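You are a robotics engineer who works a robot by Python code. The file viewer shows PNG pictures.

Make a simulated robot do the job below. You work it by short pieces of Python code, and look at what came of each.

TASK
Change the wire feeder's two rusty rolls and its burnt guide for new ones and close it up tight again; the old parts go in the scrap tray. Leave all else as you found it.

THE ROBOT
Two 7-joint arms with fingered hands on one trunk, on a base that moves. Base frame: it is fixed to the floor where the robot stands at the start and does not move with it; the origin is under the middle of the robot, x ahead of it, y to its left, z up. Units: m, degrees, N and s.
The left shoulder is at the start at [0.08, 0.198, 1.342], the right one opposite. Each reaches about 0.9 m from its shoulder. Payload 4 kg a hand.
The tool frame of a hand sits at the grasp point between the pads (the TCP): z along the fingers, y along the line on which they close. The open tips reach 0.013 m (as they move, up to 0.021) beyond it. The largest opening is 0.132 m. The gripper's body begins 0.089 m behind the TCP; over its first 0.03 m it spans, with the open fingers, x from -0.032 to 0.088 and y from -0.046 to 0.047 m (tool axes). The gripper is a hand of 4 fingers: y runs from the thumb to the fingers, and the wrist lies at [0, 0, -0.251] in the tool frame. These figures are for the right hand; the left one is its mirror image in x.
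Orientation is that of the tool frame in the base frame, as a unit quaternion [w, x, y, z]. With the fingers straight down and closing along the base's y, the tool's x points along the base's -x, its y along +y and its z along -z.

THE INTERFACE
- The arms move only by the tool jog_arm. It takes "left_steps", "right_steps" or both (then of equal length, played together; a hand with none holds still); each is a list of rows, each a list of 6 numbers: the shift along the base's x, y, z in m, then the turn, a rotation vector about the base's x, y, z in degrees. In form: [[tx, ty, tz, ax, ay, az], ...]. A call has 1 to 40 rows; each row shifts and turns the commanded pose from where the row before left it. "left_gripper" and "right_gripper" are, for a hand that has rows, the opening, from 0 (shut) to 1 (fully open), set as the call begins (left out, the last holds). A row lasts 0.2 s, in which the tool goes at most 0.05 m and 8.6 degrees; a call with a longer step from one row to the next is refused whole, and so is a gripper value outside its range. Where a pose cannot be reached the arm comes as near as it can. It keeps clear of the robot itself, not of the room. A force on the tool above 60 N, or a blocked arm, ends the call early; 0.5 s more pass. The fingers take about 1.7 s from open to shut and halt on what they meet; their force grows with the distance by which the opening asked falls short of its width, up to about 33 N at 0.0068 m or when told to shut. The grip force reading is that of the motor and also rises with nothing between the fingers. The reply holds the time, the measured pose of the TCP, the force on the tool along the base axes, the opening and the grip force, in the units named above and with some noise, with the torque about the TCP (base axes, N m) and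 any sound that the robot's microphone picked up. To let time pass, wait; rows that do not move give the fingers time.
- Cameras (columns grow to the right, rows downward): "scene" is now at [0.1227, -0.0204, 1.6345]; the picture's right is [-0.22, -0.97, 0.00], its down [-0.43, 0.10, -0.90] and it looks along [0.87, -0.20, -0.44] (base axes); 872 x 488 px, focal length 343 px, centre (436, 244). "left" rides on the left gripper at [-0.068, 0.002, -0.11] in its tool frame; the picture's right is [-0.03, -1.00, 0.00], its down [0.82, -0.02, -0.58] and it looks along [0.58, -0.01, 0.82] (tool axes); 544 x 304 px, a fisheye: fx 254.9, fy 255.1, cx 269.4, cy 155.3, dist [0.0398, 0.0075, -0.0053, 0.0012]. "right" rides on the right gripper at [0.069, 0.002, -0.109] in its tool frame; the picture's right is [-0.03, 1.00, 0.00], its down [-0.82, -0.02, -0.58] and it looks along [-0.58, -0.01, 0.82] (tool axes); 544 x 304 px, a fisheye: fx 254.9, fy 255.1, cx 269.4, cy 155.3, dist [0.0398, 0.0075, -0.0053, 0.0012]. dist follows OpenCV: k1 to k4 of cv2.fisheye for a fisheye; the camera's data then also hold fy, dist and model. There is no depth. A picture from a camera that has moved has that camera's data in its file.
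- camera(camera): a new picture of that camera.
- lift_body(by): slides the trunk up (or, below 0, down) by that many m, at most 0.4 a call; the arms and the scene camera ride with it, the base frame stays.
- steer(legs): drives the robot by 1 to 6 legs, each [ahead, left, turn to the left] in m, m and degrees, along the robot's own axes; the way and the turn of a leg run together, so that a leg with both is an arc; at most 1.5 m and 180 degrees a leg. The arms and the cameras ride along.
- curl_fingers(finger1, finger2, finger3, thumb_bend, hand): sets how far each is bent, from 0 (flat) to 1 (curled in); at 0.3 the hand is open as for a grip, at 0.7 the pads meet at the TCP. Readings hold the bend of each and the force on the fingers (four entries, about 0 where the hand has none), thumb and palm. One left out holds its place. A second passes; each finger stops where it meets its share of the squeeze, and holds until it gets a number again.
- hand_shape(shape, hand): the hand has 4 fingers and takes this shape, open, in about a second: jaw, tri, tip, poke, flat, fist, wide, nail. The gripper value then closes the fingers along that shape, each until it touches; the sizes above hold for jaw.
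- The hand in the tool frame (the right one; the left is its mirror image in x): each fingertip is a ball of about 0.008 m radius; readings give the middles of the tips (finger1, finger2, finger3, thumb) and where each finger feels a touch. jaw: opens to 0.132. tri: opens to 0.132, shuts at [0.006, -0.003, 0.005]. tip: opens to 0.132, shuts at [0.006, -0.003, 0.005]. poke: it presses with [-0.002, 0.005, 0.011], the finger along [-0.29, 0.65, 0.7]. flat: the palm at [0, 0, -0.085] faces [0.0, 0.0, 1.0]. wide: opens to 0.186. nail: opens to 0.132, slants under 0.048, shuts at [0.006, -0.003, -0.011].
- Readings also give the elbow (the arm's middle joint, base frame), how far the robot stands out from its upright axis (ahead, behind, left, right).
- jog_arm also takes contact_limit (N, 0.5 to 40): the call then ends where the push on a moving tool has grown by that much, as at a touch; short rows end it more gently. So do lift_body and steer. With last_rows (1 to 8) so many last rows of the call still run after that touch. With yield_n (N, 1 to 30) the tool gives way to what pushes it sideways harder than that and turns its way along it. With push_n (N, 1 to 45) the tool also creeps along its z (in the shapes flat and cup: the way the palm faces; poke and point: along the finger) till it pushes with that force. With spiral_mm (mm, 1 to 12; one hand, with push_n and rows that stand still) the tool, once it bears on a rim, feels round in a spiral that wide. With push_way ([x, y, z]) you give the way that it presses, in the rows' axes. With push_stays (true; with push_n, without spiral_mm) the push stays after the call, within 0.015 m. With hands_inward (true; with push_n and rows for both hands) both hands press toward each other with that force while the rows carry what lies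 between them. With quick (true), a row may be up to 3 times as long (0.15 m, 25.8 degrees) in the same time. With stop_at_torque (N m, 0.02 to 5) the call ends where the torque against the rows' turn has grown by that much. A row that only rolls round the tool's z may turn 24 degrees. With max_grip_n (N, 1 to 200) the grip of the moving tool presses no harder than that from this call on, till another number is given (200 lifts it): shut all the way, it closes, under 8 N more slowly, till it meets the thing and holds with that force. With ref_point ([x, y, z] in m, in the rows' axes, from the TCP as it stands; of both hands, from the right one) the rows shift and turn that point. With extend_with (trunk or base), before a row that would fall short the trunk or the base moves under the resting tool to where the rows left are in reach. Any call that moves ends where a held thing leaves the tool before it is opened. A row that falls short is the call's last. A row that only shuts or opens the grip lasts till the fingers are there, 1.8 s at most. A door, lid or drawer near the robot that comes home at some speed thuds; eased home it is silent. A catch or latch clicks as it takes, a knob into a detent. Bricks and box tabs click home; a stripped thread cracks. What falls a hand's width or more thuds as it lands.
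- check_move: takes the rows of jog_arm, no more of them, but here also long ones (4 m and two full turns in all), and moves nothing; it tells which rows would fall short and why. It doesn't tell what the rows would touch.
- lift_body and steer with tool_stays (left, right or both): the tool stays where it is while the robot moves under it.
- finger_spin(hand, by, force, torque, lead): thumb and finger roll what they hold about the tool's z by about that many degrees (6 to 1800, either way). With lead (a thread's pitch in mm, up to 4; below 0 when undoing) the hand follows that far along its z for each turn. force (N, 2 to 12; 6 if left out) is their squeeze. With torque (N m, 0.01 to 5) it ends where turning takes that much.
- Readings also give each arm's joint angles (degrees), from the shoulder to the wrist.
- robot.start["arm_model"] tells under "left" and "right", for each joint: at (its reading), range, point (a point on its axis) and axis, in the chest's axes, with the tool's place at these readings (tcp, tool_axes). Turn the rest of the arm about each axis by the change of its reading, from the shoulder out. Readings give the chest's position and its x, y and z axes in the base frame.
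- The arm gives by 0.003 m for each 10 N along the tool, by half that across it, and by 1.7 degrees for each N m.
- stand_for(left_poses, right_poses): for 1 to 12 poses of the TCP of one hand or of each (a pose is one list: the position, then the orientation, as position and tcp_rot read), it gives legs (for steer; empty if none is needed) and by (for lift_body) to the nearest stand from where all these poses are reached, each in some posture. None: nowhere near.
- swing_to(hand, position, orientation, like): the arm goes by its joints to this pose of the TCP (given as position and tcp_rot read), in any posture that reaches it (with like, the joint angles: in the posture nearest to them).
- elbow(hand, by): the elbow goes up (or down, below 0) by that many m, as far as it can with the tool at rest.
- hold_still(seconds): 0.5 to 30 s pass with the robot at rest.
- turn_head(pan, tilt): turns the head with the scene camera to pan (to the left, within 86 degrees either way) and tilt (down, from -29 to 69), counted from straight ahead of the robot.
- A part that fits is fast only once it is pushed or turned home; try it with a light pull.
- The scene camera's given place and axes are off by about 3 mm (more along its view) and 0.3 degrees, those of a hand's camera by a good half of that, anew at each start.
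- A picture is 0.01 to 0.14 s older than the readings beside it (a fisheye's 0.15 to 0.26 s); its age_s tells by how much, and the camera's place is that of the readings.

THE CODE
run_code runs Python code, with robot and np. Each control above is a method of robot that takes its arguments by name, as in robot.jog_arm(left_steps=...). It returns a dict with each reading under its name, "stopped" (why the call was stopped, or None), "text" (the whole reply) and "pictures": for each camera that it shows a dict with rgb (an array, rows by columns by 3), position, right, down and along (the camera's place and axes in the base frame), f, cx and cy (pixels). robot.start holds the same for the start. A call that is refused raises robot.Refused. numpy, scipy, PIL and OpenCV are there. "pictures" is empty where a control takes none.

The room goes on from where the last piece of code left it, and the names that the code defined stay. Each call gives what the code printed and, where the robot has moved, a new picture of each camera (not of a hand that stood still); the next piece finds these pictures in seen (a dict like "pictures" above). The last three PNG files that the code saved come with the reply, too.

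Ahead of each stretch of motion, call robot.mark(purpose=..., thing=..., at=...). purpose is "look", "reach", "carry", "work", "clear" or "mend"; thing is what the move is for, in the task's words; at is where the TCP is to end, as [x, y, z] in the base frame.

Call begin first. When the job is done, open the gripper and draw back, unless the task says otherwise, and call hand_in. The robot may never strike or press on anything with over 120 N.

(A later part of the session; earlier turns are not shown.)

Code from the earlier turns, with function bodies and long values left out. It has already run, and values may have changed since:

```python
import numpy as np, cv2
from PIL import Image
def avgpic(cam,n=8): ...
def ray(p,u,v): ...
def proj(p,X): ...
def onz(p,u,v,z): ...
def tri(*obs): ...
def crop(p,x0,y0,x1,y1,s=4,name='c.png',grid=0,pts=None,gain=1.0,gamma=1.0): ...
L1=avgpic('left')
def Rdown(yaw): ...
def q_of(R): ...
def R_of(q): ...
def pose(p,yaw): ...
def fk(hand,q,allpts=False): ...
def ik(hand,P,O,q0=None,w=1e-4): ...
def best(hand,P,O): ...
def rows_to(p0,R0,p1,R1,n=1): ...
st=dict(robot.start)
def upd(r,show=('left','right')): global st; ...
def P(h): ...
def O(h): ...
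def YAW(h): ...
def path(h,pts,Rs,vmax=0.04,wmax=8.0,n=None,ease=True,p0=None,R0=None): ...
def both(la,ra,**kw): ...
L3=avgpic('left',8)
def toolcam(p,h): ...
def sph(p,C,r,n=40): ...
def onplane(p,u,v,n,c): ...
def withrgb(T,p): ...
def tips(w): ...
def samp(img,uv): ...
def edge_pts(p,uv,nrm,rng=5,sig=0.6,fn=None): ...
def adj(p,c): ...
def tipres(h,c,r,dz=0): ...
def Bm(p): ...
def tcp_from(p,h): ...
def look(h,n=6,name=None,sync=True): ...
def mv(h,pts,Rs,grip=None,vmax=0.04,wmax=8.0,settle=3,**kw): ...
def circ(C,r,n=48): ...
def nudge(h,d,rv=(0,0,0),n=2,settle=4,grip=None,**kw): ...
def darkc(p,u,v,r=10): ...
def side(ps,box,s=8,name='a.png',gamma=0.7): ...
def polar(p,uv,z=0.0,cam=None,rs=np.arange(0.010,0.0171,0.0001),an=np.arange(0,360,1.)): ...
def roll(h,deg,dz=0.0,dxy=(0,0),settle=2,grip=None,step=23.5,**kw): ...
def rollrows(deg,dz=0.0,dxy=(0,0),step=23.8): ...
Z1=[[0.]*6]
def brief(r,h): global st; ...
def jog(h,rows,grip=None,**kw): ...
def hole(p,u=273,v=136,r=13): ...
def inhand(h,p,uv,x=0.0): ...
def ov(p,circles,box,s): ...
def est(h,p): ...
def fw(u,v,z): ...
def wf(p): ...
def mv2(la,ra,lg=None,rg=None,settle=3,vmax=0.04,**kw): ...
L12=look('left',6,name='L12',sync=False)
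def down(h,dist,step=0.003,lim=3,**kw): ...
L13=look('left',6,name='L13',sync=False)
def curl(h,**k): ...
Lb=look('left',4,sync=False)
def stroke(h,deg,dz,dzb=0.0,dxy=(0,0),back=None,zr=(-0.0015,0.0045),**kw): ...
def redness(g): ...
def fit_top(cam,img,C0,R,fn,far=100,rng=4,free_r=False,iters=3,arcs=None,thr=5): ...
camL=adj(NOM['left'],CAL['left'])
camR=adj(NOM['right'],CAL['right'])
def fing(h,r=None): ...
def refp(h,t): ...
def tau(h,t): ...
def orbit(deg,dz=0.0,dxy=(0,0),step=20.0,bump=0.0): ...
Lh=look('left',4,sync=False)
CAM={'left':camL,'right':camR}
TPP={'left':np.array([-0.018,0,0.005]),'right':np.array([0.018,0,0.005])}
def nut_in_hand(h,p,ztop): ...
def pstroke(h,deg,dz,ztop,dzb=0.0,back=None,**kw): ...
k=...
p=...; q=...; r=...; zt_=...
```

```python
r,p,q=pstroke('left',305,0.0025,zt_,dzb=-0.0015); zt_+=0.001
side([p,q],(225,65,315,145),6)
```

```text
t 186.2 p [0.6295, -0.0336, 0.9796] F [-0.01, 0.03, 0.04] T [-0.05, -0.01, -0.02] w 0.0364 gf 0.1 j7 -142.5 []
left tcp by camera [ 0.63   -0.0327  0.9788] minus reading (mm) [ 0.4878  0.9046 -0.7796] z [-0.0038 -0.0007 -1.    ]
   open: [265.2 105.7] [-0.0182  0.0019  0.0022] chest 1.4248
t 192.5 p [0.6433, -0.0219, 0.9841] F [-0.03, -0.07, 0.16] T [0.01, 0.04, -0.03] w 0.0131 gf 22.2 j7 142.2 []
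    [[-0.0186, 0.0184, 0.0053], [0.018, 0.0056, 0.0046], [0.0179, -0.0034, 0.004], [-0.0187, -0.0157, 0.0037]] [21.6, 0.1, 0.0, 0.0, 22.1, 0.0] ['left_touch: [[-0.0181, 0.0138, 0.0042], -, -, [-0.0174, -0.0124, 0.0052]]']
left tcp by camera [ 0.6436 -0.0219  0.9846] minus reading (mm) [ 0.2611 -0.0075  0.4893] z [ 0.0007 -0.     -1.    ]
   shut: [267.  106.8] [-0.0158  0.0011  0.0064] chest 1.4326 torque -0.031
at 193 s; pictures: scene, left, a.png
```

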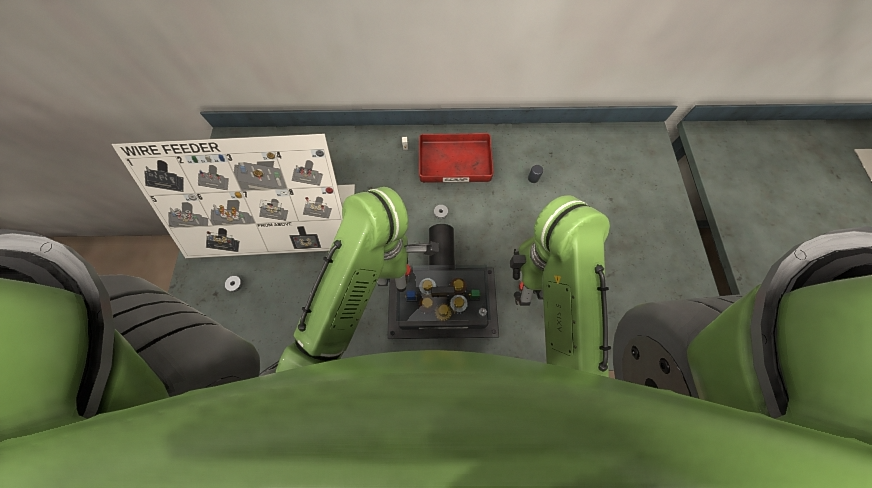

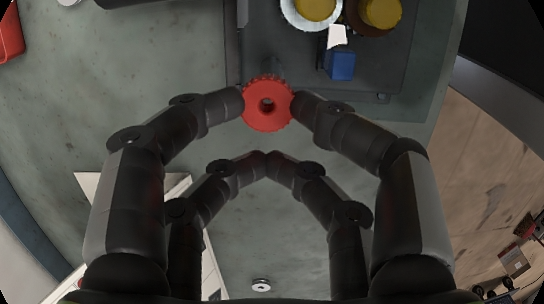

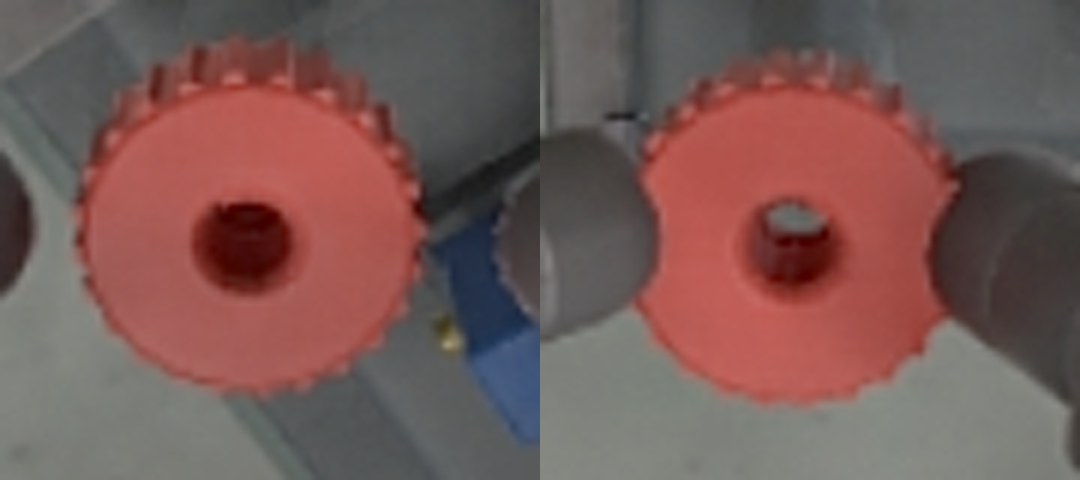

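```python
FC=np.array([0.621,-0.1283,0])
robot.mark(purpose="carry",thing="left cover nut",at=list(map(float,fw(0.04,0.2,0.868))))
est('left',q); R28=look('right',2,sync=False); est('right',R28); p0=P('left'); y0=YAW('left')%360
la=([p0+[0,0,0.02],fw(0.05,0.17,0.995),fw(0.045,0.205,0.93),fw(0.045,0.205,0.882)],[Rdown(y0),Rdown(240),Rdown(200),Rdown(191)])
ra=([P('right')+[0,0,0.012],fw(0.008,-0.10,1.015),fw(0,0,1.012)],[Rdown(101)]*3)
a=path('left',*la); b=path('right',*ra,n=len(a)-5); b=Z1*5+b
a+=Z1*3; b+=Z1*3; print(len(a),len(b),robot.check_move(left_steps=a,right_steps=b)['text'].split('\n')[0])
r=robot.jog_arm(left_steps=a,right_steps=b,right_gripper=0.28); brief(r,'left'); brief(r,'right')
Li=look('left',3,sync=False); R29=look('right',6,name='R29',sync=False)
crop(R29,130,0,420,240,5,'a.png',10,gamma=0.7)
```

```text
right tcp by camera [ 0.668  -0.2897  0.9973] minus reading (mm) [0.7898 0.25   1.008 ] z [-0.0005 -0.0013 -1.    ]
17 17 every row is in reach
t 196.0 p [0.6273, 0.0811, 0.885] F [0.08, 0.22, -0.53] T [-0.03, 0.01, 0.0] w 0.013 gf 22.0 j7 55.4 []
t 196.0 p [0.6201, -0.1269, 1.0051] F [-0.25, 0.27, -0.01] T [0.0, 0.0, 0.05] w 0.0382 gf 0.0 j7 -18.9 []
left tcp by camera [0.6269 0.0818 0.8823] minus reading (mm) [-0.4405  0.7141 -2.6881] z [ 0.0049 -0.0008 -1.    ]
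right tcp by camera [ 0.6194 -0.1267  1.0045] minus reading (mm) [-0.707   0.2032 -0.6316] z [ 0.0012 -0.0016 -1.    ]
at 196 s; pictures: scene, right, left, a.png
```

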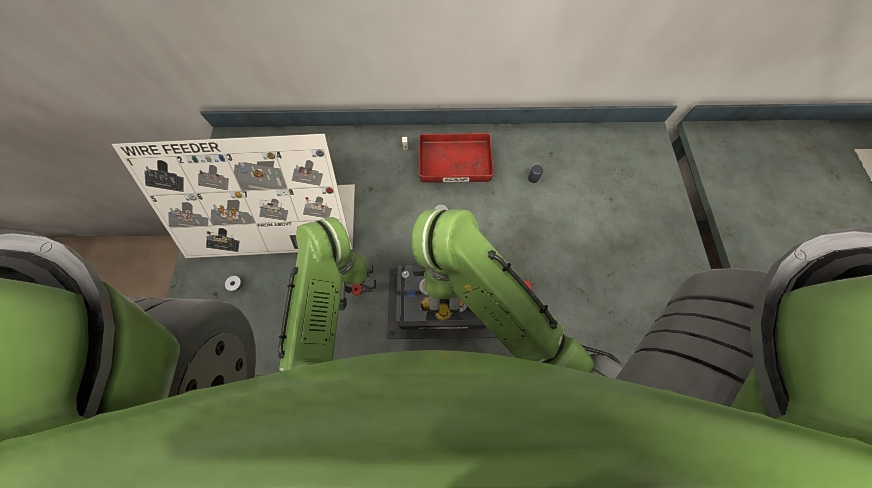

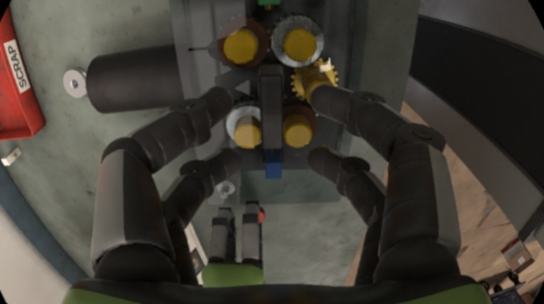

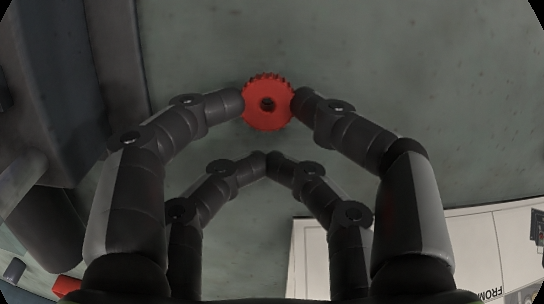

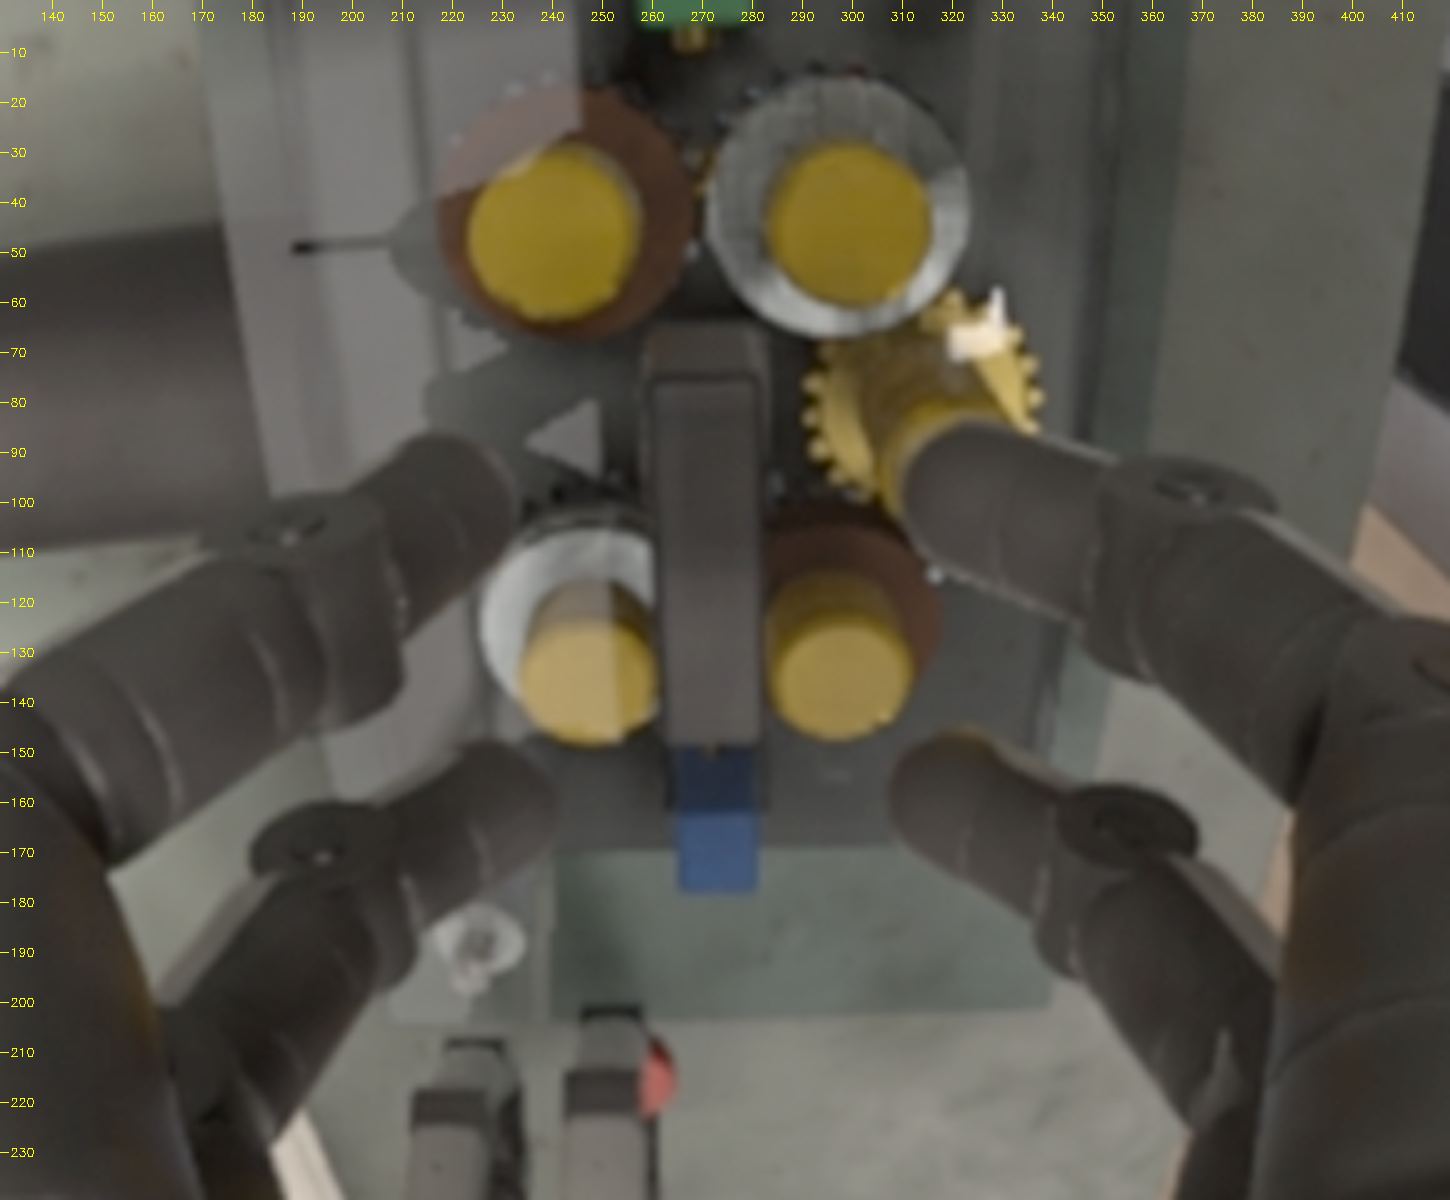

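```python
hc=np.array([onz(R29,u,v,0.979) for u,v in [(260.2,75.5),(281,75.5),(263.2,148.5),(281.3,148.5)]]); print(hc,hc.mean(0),[R29['R'].inv().apply(c-R29['tcp']) for c in hc])
r=down('left',0.026,lim=3)
Lj=look('left',3,sync=False); print(P('left'),st['right_position'])
robot.mark(purpose="clear",thing="left cover nut",at=list(map(float,fw(0.03,0.2,0.98))))
r=jog('left',Z1*2,grip=0.32); fing('left',r)
Lk=look('left',3,sync=False)
side([Li,Lj,Lk],(205,60,335,160),4)
```

```text
[[ 0.63   -0.1497  0.979 ]
 [ 0.6188 -0.1516  0.979 ]
 [ 0.6211 -0.1024  0.979 ]
 [ 0.6097 -0.1043  0.979 ]] [ 0.6199 -0.127   0.979 ] [array([ 0.0246, -0.006 ,  0.0255]), array([0.0243, 0.0054, 0.0255]), array([-0.0236, -0.0063,  0.0254]), array([-0.0239,  0.0053,  0.0254])]
t 198.1 p [0.6257, 0.082, 0.8693] F [-0.5, 0.0, 0.5] T [-0.01, -0.05, -0.02] w 0.0127 gf 22.4 j7 57.1 ["stopped in row 8 (left hand): the force on the tool changed by as much as was asked; the commanded pose now lies on the row's line, as far along as the tool got"]
left tcp by camera [0.6258 0.0826 0.8676] minus reading (mm) [ 0.1498  0.6016 -1.671 ] z [ 0.0039 -0.0019 -1.    ]
[0.6257 0.082  0.8693] [0.6196, -0.1269, 1.0073]
t 200.4 p [0.6263, 0.0825, 0.8687] F [0.05, 0.07, -0.02] T [0.01, -0.05, -0.01] w 0.0429 gf 0.1 j7 57.2 []
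    [[-0.0184, 0.0294, 0.0044], [0.0178, 0.0284, 0.0054], [0.0182, -0.029, 0.0053], [-0.0182, -0.0301, 0.0046]] [0.0, 0.0, 0.0, 0.1, 0.0, 0.0] []
left tcp by camera [0.6262 0.0811 0.8671] minus reading (mm) [-0.0949 -1.3557 -1.6203] z [ 0.0033 -0.0026 -1.    ]
at 200 s; pictures: scene, left, a.png
```

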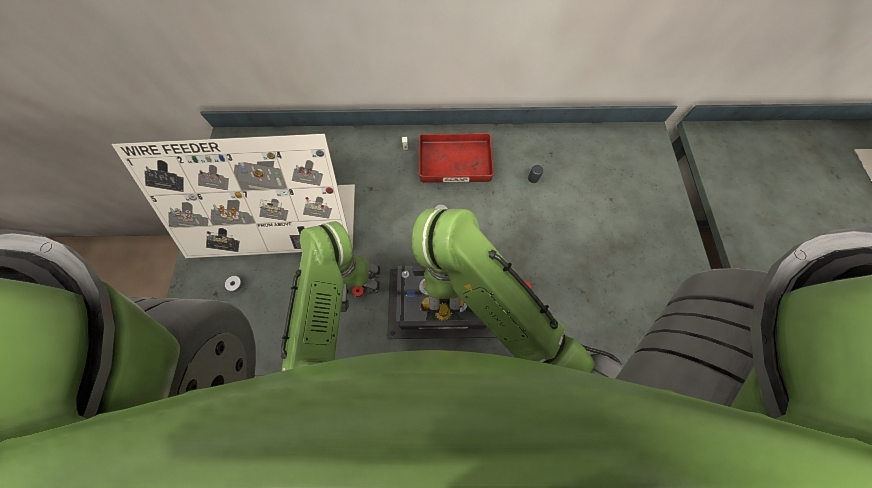

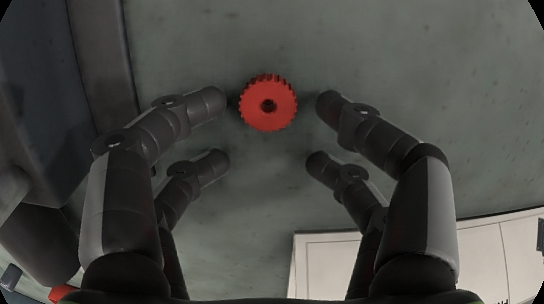

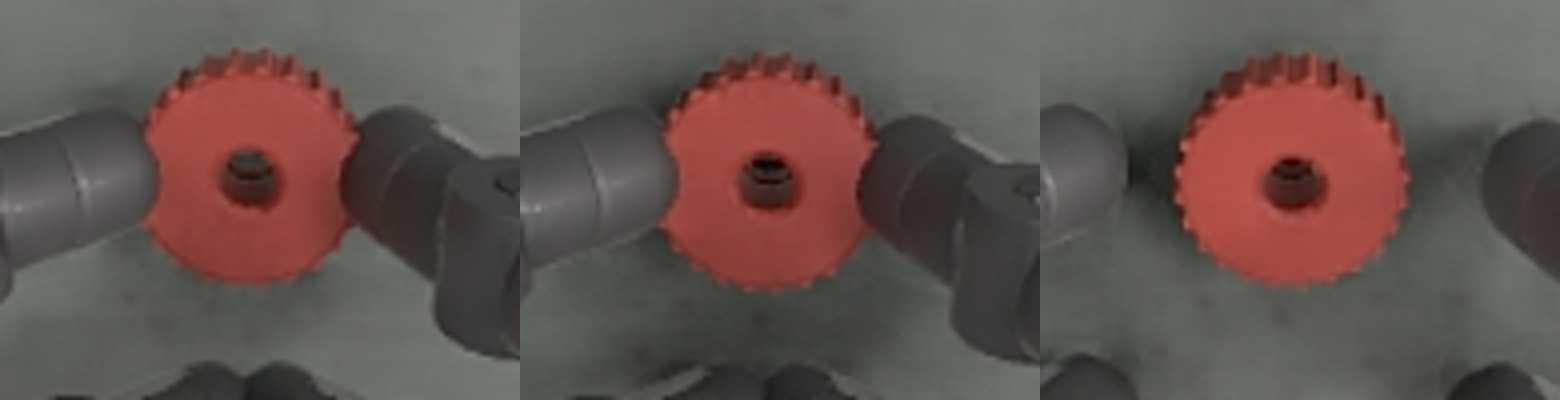

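```python
NLP=onz(Lk,*hole(Lk,268,106),0.8665); print('nutL parked',NLP)
ims=[]
for p in (L1,L3,L12,Lb):
    ims.append(ov(p,[],(70,70,290,304),2*2)[:, :])
def gridded(p,box,s,g=20,gamma=0.6):
    crop(p,*box,s,'t.png',g,gamma=gamma); return np.array(Image.open('t.png'))
Image.fromarray(np.hstack([gridded(L1,(60,70,260,304),4),gridded(L3,(60,70,260,304),4)])).save('a.png')
Image.fromarray(np.hstack([gridded(Lk,(75,70,275,304),4),gridded(Li,(75,70,275,304),4)])).save('b.png')
crop(L13,270,210,400,304,10,'c.png',10,gamma=0.7)
```

```text
nutL parked [0.6078 0.0769 0.8665]
at 200 s; pictures: t.png, b.png, c.png
```

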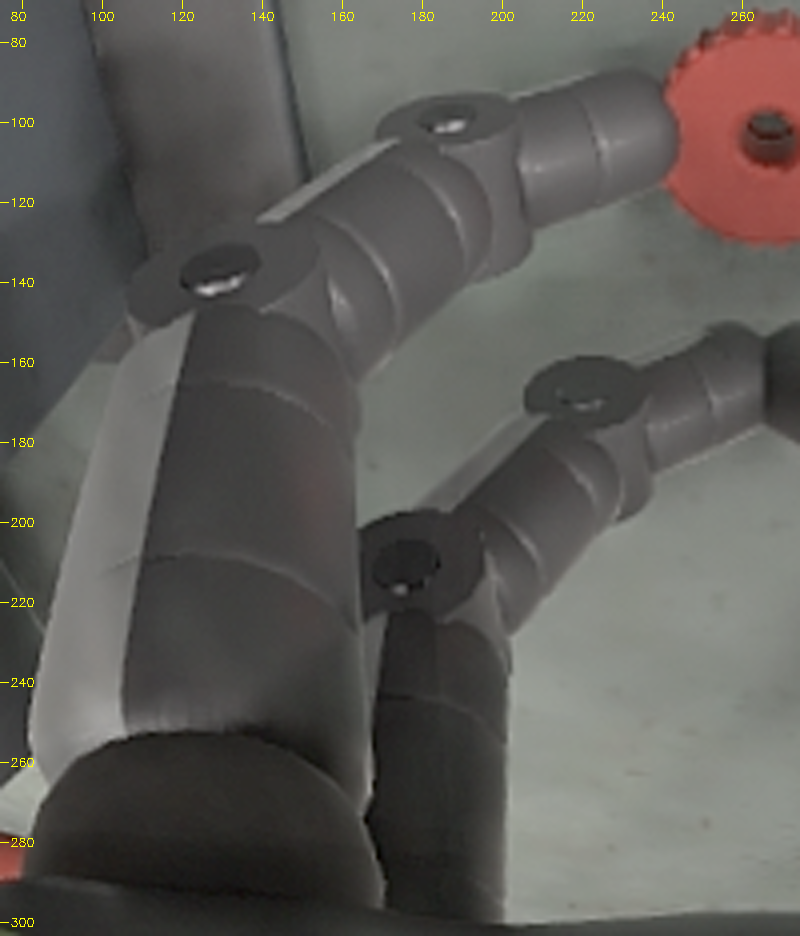

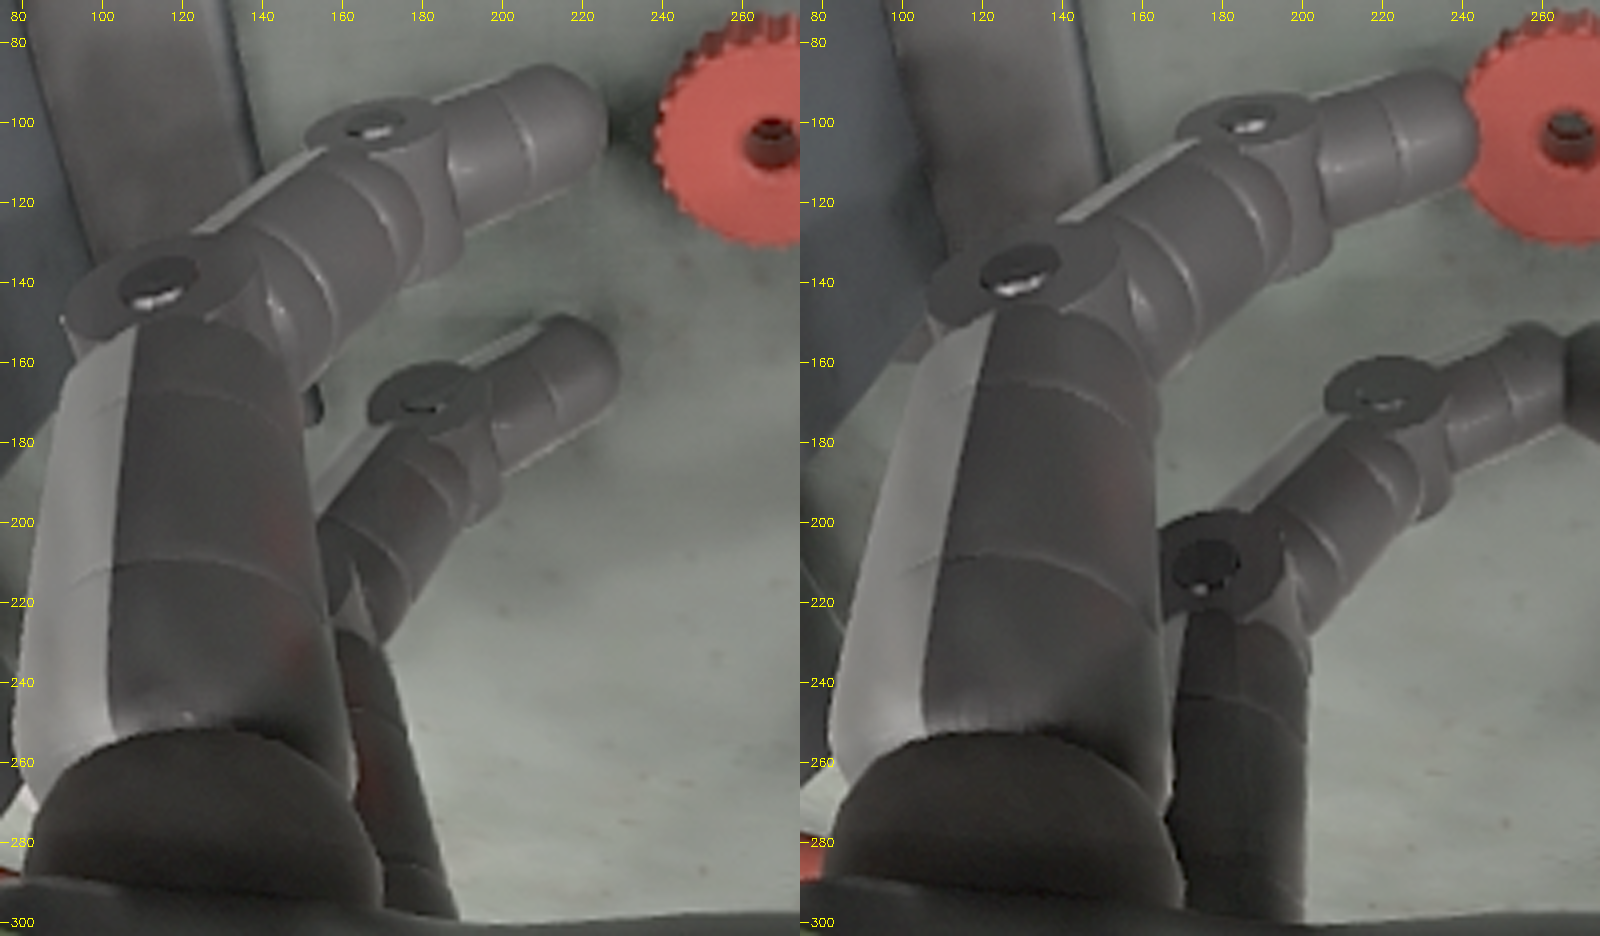

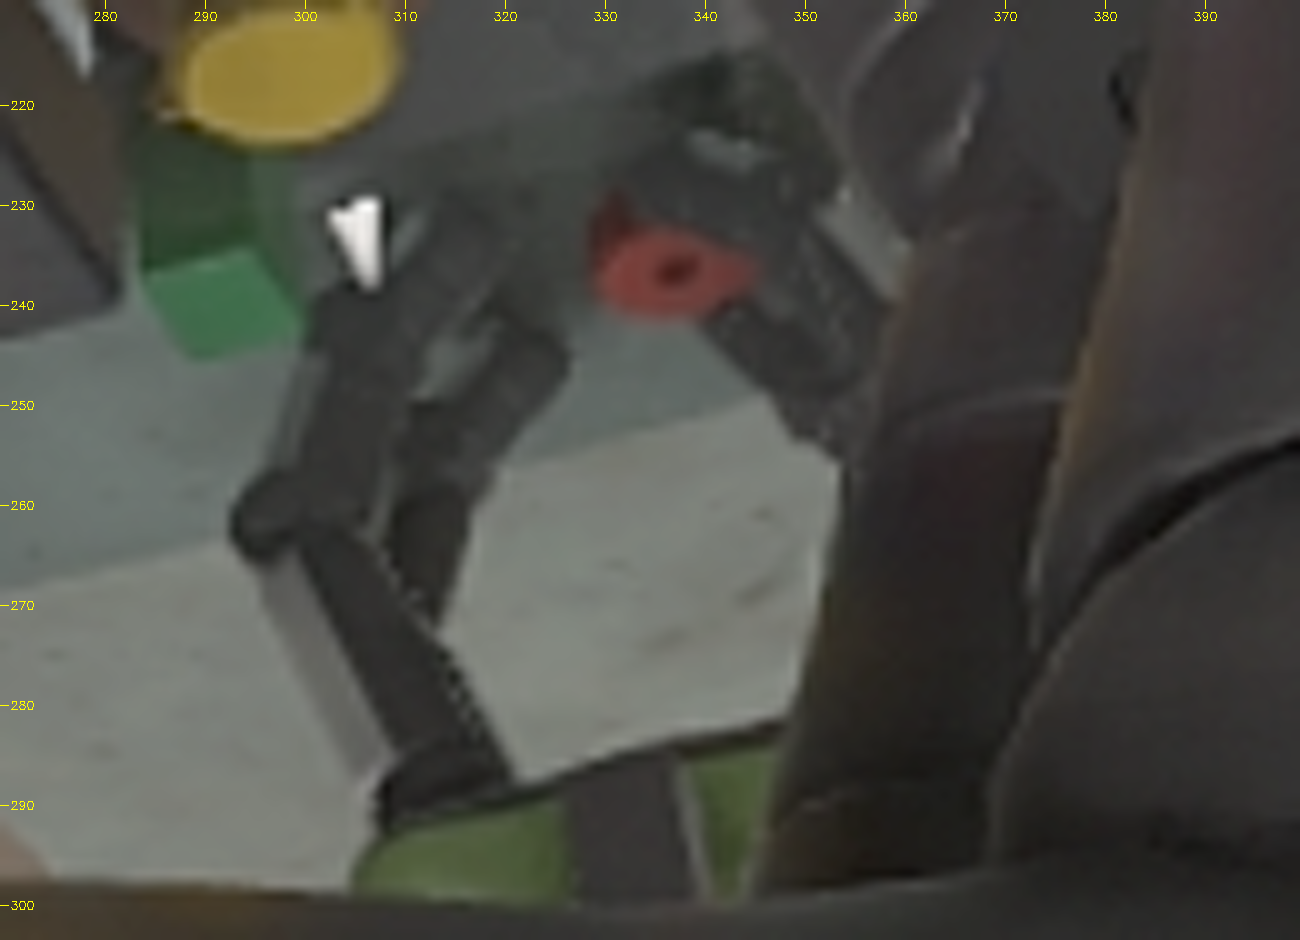

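```python
for nm,uv,x in [('.029 f2 DIP',(181,169.5),0.009),('.029 f1 DIP',(168,100.5),-0.027),('.029 f1 PIP',(114,140),-0.028),('.0184 DIP',(186,99.5),-0.027),('.0184 PIP',(129.5,136.5),-0.028),('.0056 DIP',(220.5,168),0.009),('.0056 PIP',(176,211),0.008),('.074 DIP',(107,108.5),-0.027),('.074 PIP',(90,149),-0.028),('.038 f2 DIP',(166.5,171),0.009)]:
    print(nm,onplane(camL,*uv,[1,0,0],x))
print('disc radius',np.linalg.norm(onplane(camL,205.5,169,[1,0,0],0.009)-onplane(camL,236,167,[1,0,0],0.009))/2)
est('left',Lk); R30=look('right',3,sync=False); est('right',R30); print(P('right'))
robot.mark(purpose="reach",thing="cover",at=[0.6205,-0.1275,0.975])
rel=hc.mean(0)-R29['tcp']; print(rel)
p0=P('left')
a=path('left',[p0+[0,0,0.035],fw(0.02,0.2,0.95),fw(0.0,0.19,0.985)],[Rdown(191),Rdown(150),Rdown(101)])
N=len(a); w=np.sin(np.linspace(0,np.pi,N+2))[1:-1]; w/=w.sum()
b=[[0.0005*k,-0.0003*k,-0.027*k,0,0,0] for k in w]
r=robot.jog_arm(left_steps=a+Z1*3,right_steps=b+Z1*3); brief(r,'left'); brief(r,'right')
R31=look('right',4,name='R31',sync=False); L15=look('left',6,name='L15',sync=False)
crop(R31,180,40,370,220,6,'a.png',10,gamma=0.7)
crop(L15,150,100,400,304,5,'b.png',10,gamma=0.7)
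```

```text
.029 f2 DIP [ 0.009   0.0429 -0.0135]
.029 f1 DIP [-0.027   0.0432 -0.012 ]
.029 f1 PIP [-0.028   0.0508 -0.0454]
.0184 DIP [-0.027   0.0353 -0.0114]
.0184 PIP [-0.028   0.0458 -0.0432]
.0056 DIP [ 0.009   0.0232 -0.0114]
.0056 PIP [ 0.008   0.0371 -0.0416]
.074 DIP [-0.027   0.0707 -0.0181]
.074 PIP [-0.028   0.0573 -0.0507]
.038 f2 DIP [ 0.009   0.0501 -0.015 ]
disc radius 0.007517483857594965
right tcp by camera [ 0.6203 -0.1281  1.0068] minus reading (mm) [ 0.8127 -1.0519 -0.4676] z [ 0.0011 -0.0021 -1.    ]
[ 0.6199 -0.1275  1.0071]
[ 0.0005 -0.0003 -0.0255]
t 204.9 p [0.5838, 0.0571, 0.9854] F [0.1, 0.05, 0.14] T [0.01, -0.05, -0.02] w 0.0429 gf 0.1 j7 -45.8 []
t 204.9 p [0.6206, -0.1276, 0.9804] F [-0.11, -0.08, -0.11] T [0.02, -0.01, 0.01] w 0.0382 gf 0.1 j7 -13.8 []
right tcp by camera [ 0.6214 -0.1271  0.9796] minus reading (mm) [ 0.8095  0.484  -0.7863] z [-0.0001 -0.0026 -1.    ]
left tcp by camera [0.5841 0.0571 0.9839] minus reading (mm) [ 0.3004 -0.0168 -1.4991] z [ 0.0059 -0.0002 -1.    ]
at 205 s; pictures: scene, right, left, a.png, b.png
```

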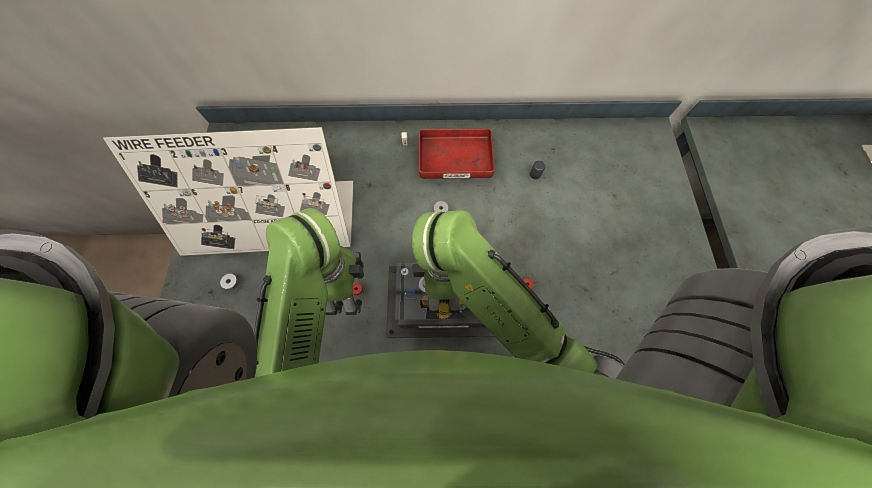

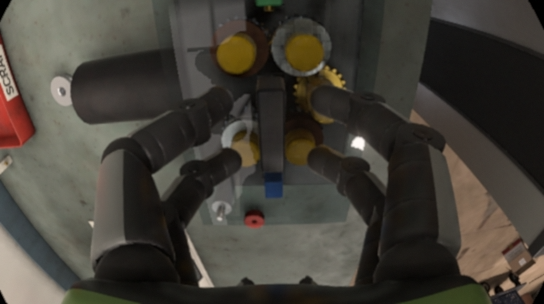

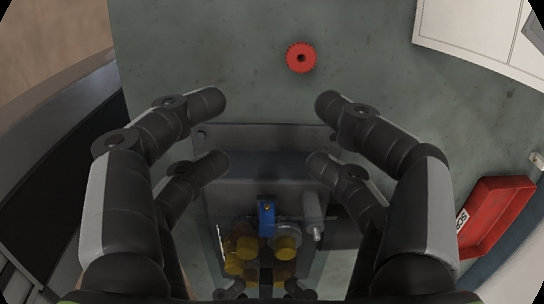

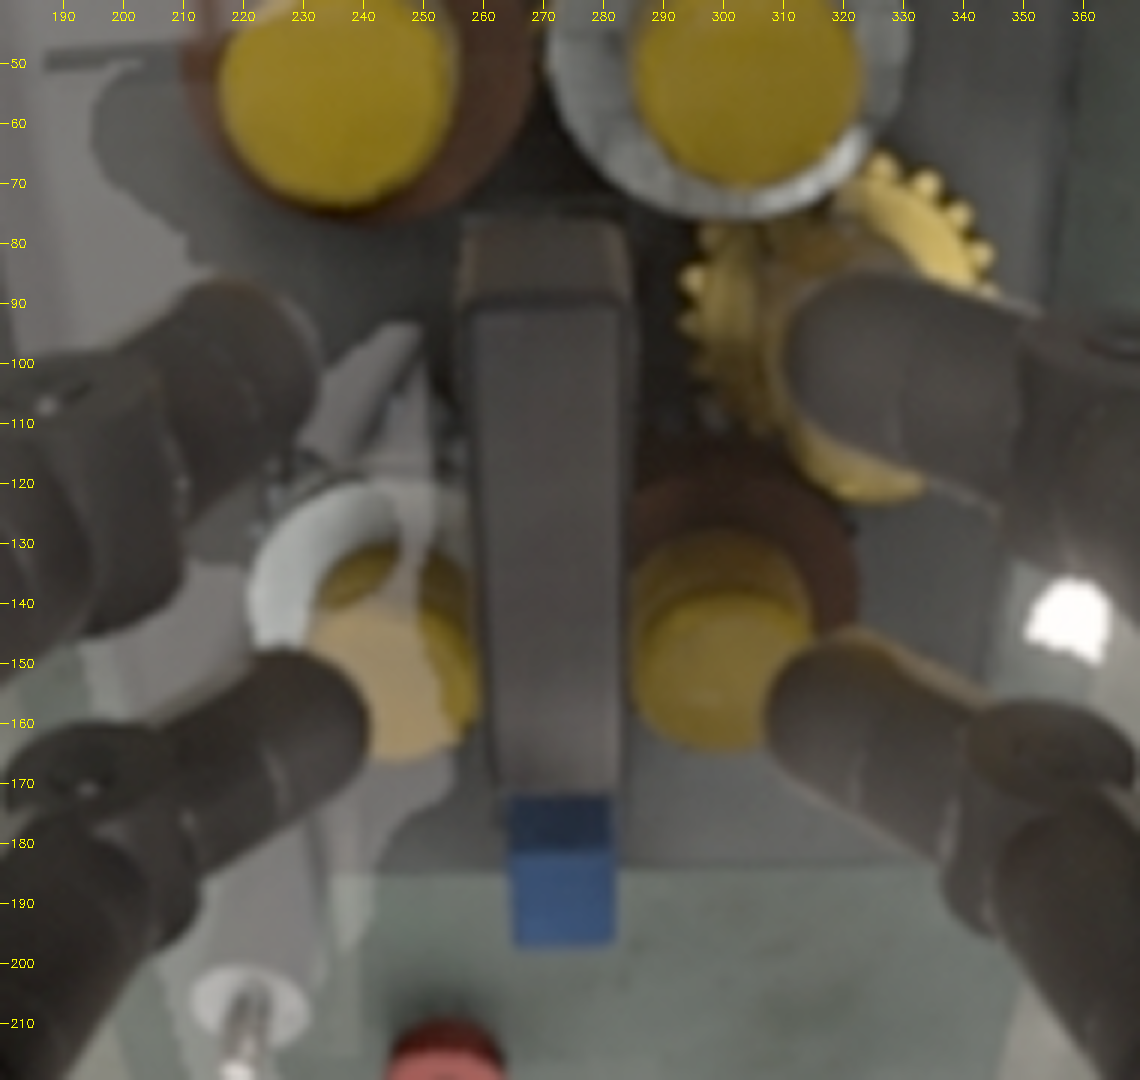

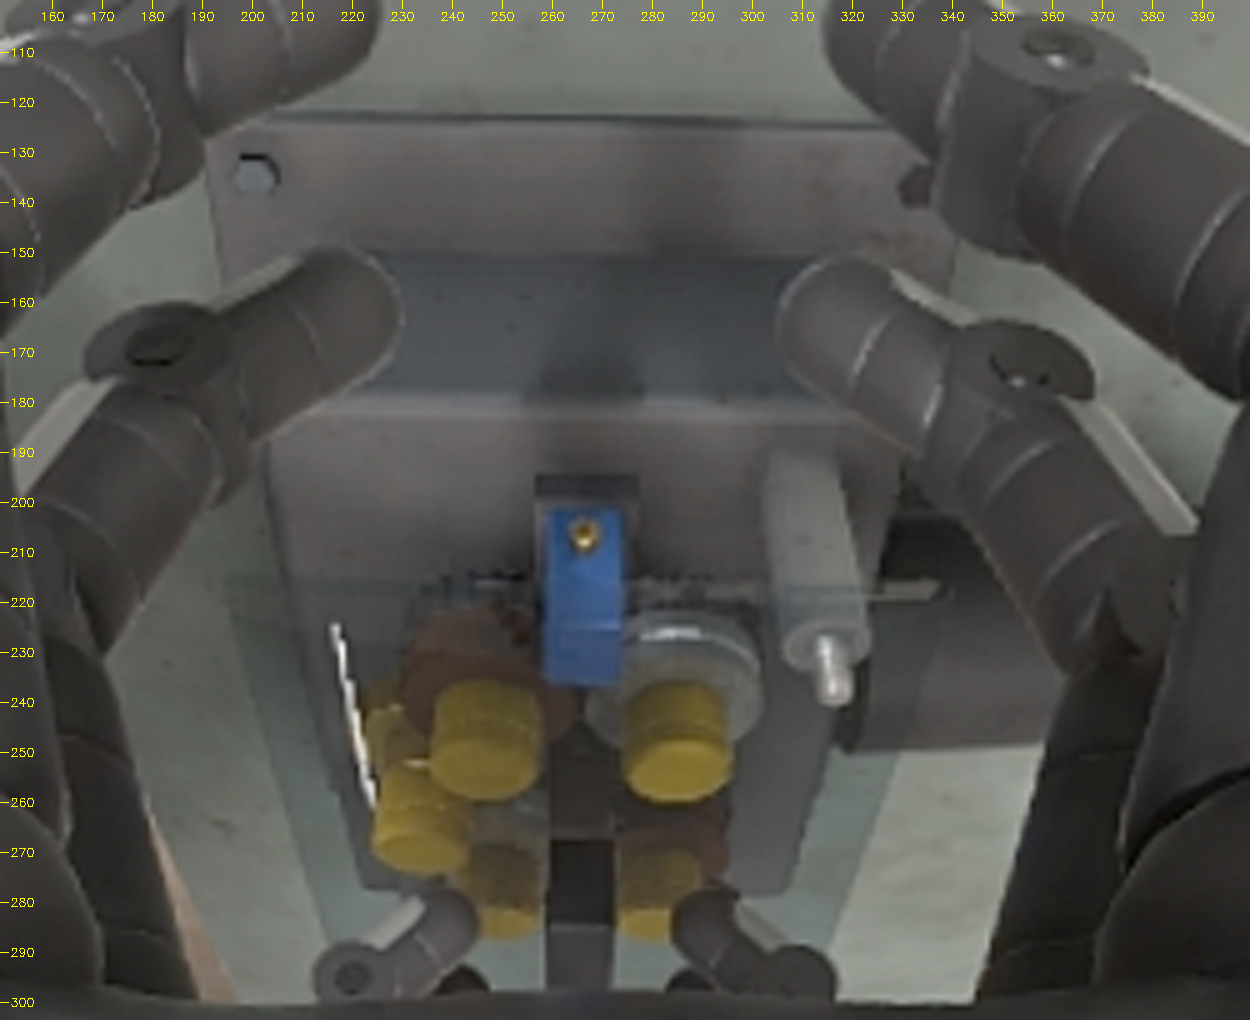

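```python
jog('right',[[0,0,-0.00225,0,0,0]]*2+Z1)
r=jog('right',Z1*6,grip=0.0,max_grip_n=22); fing('right',r)
R32=look('right',8,name='R32',sync=False); L16=look('left',6,name='L16',sync=False)
COV0=(est('right',R32).copy(),O('right')); print(COV0[0],YAW('right'))
crop(R32,130,0,420,260,4,'a.png',10,gamma=0.7)
```

```text
t 205.6 p [0.6191, -0.1283, 0.9772] F [-0.6, 0.6, 1.1] T [0.0, -0.01, 0.0] w 0.0382 gf 0.0 j7 -12.9 []
t 208.0 p [0.6196, -0.128, 0.9767] F [0.28, 0.23, 0.2] T [0.0, 0.01, 0.02] w 0.0111 gf 22.1 j7 -12.9 []
    [[0.0184, 0.0121, 0.0055], [-0.0175, 0.011, 0.0052], [-0.0174, -0.012, 0.0039], [0.0177, -0.0126, 0.0051]] [19.3, 19.6, 18.4, 0.1, 20.8, 0.0] ['right_touch: [[0.0182, 0.0071, 0.0049], [-0.0182, 0.0068, 0.0051], [-0.0177, -0.0074, 0.0038], [0.018, -0.0067, 0.0046]]']
right tcp by camera [ 0.621  -0.1282  0.9756] minus reading (mm) [ 1.4309 -0.2468 -1.084 ] z [ 0.0003 -0.001  -1.    ]
left tcp by camera [0.5842 0.0572 0.9838] minus reading (mm) [ 0.3358 -0.0488 -1.4495] z [ 0.0056  0.0005 -1.    ]
[ 0.6203 -0.1281  0.9762] 101.12542466109473
at 208 s; pictures: scene, right, a.png
```

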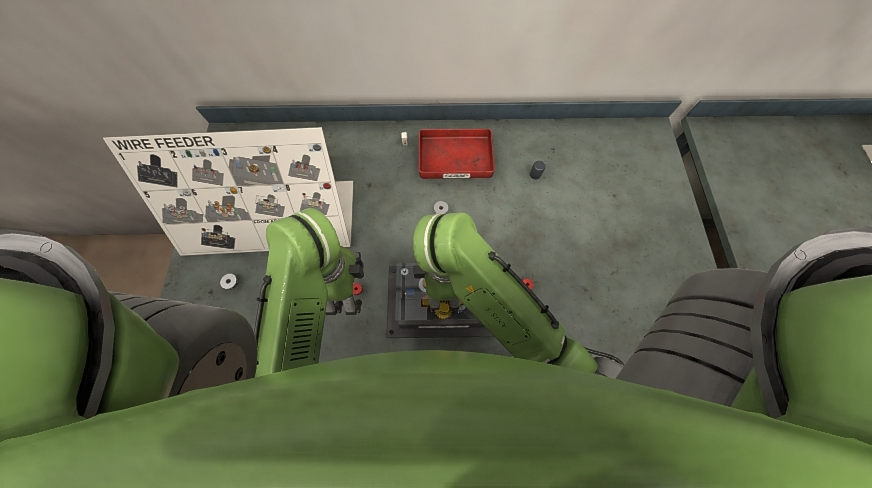

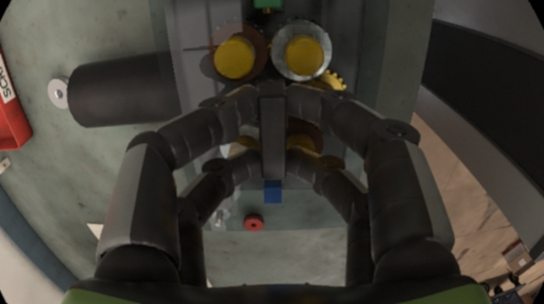

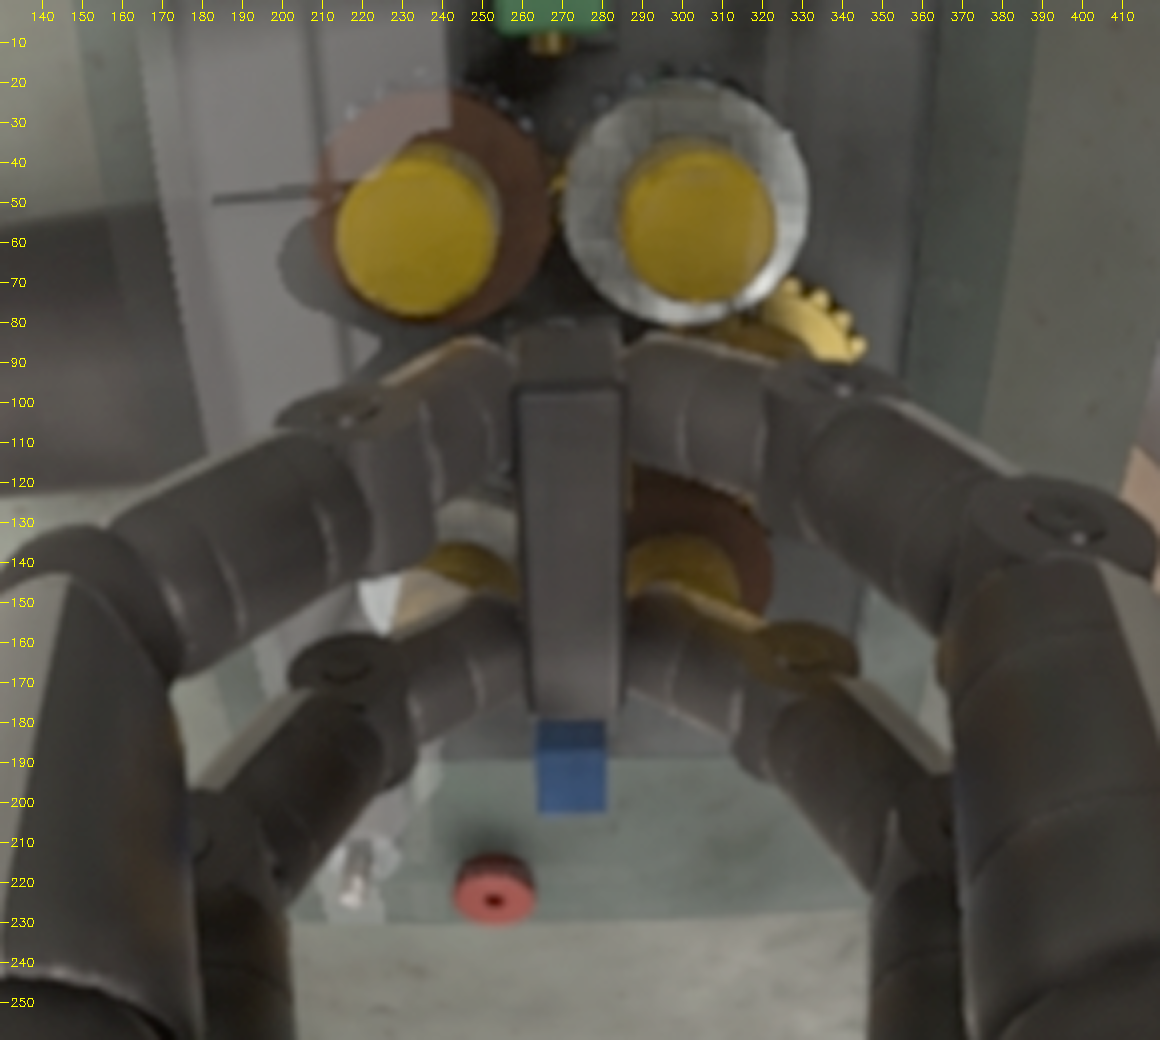

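```python
COVP=fw(0.10,-0.35,0.88)
robot.mark(purpose="carry",thing="cover",at=list(map(float,COVP)))
r=jog('right',[[0,0,0.002,0,0,0]]+[[0,0,0.0045,0,0,0]]*4+Z1*3,contact_limit=10); fing('right',r)
R33=look('right',8,name='R33',sync=False); L17=look('left',8,name='L17',sync=False)
crop(R33,130,0,420,260,4,'a.png',10,gamma=0.7)
crop(L17,180,170,360,304,7,'b.png',10,gamma=0.7)
```

```text
t 209.9 p [0.6189, -0.1274, 0.9952] F [-0.13, 0.0, -1.22] T [0.0, 0.01, -0.02] w 0.0111 gf 21.8 j7 -16.3 []
    [[0.0184, 0.0121, 0.0055], [-0.0175, 0.011, 0.0052], [-0.0174, -0.012, 0.0039], [0.0179, -0.0122, 0.0041]] [20.0, 19.4, 18.9, 0.1, 20.5, 0.0] ['right_touch: [[0.018, 0.0072, 0.0051], [-0.0179, 0.0068, 0.0049], [-0.0178, -0.0068, 0.0039], [0.0176, -0.0072, 0.0052]]']
right tcp by camera [ 0.6197 -0.1277  0.9963] minus reading (mm) [ 0.8391 -0.2671  1.1384] z [ 0.0031 -0.0032 -1.    ]
left tcp by camera [0.5841 0.0572 0.9837] minus reading (mm) [ 0.3486 -0.0568 -1.5429] z [ 0.0057  0.0004 -1.    ]
at 210 s; pictures: scene, right, a.png, b.png
```

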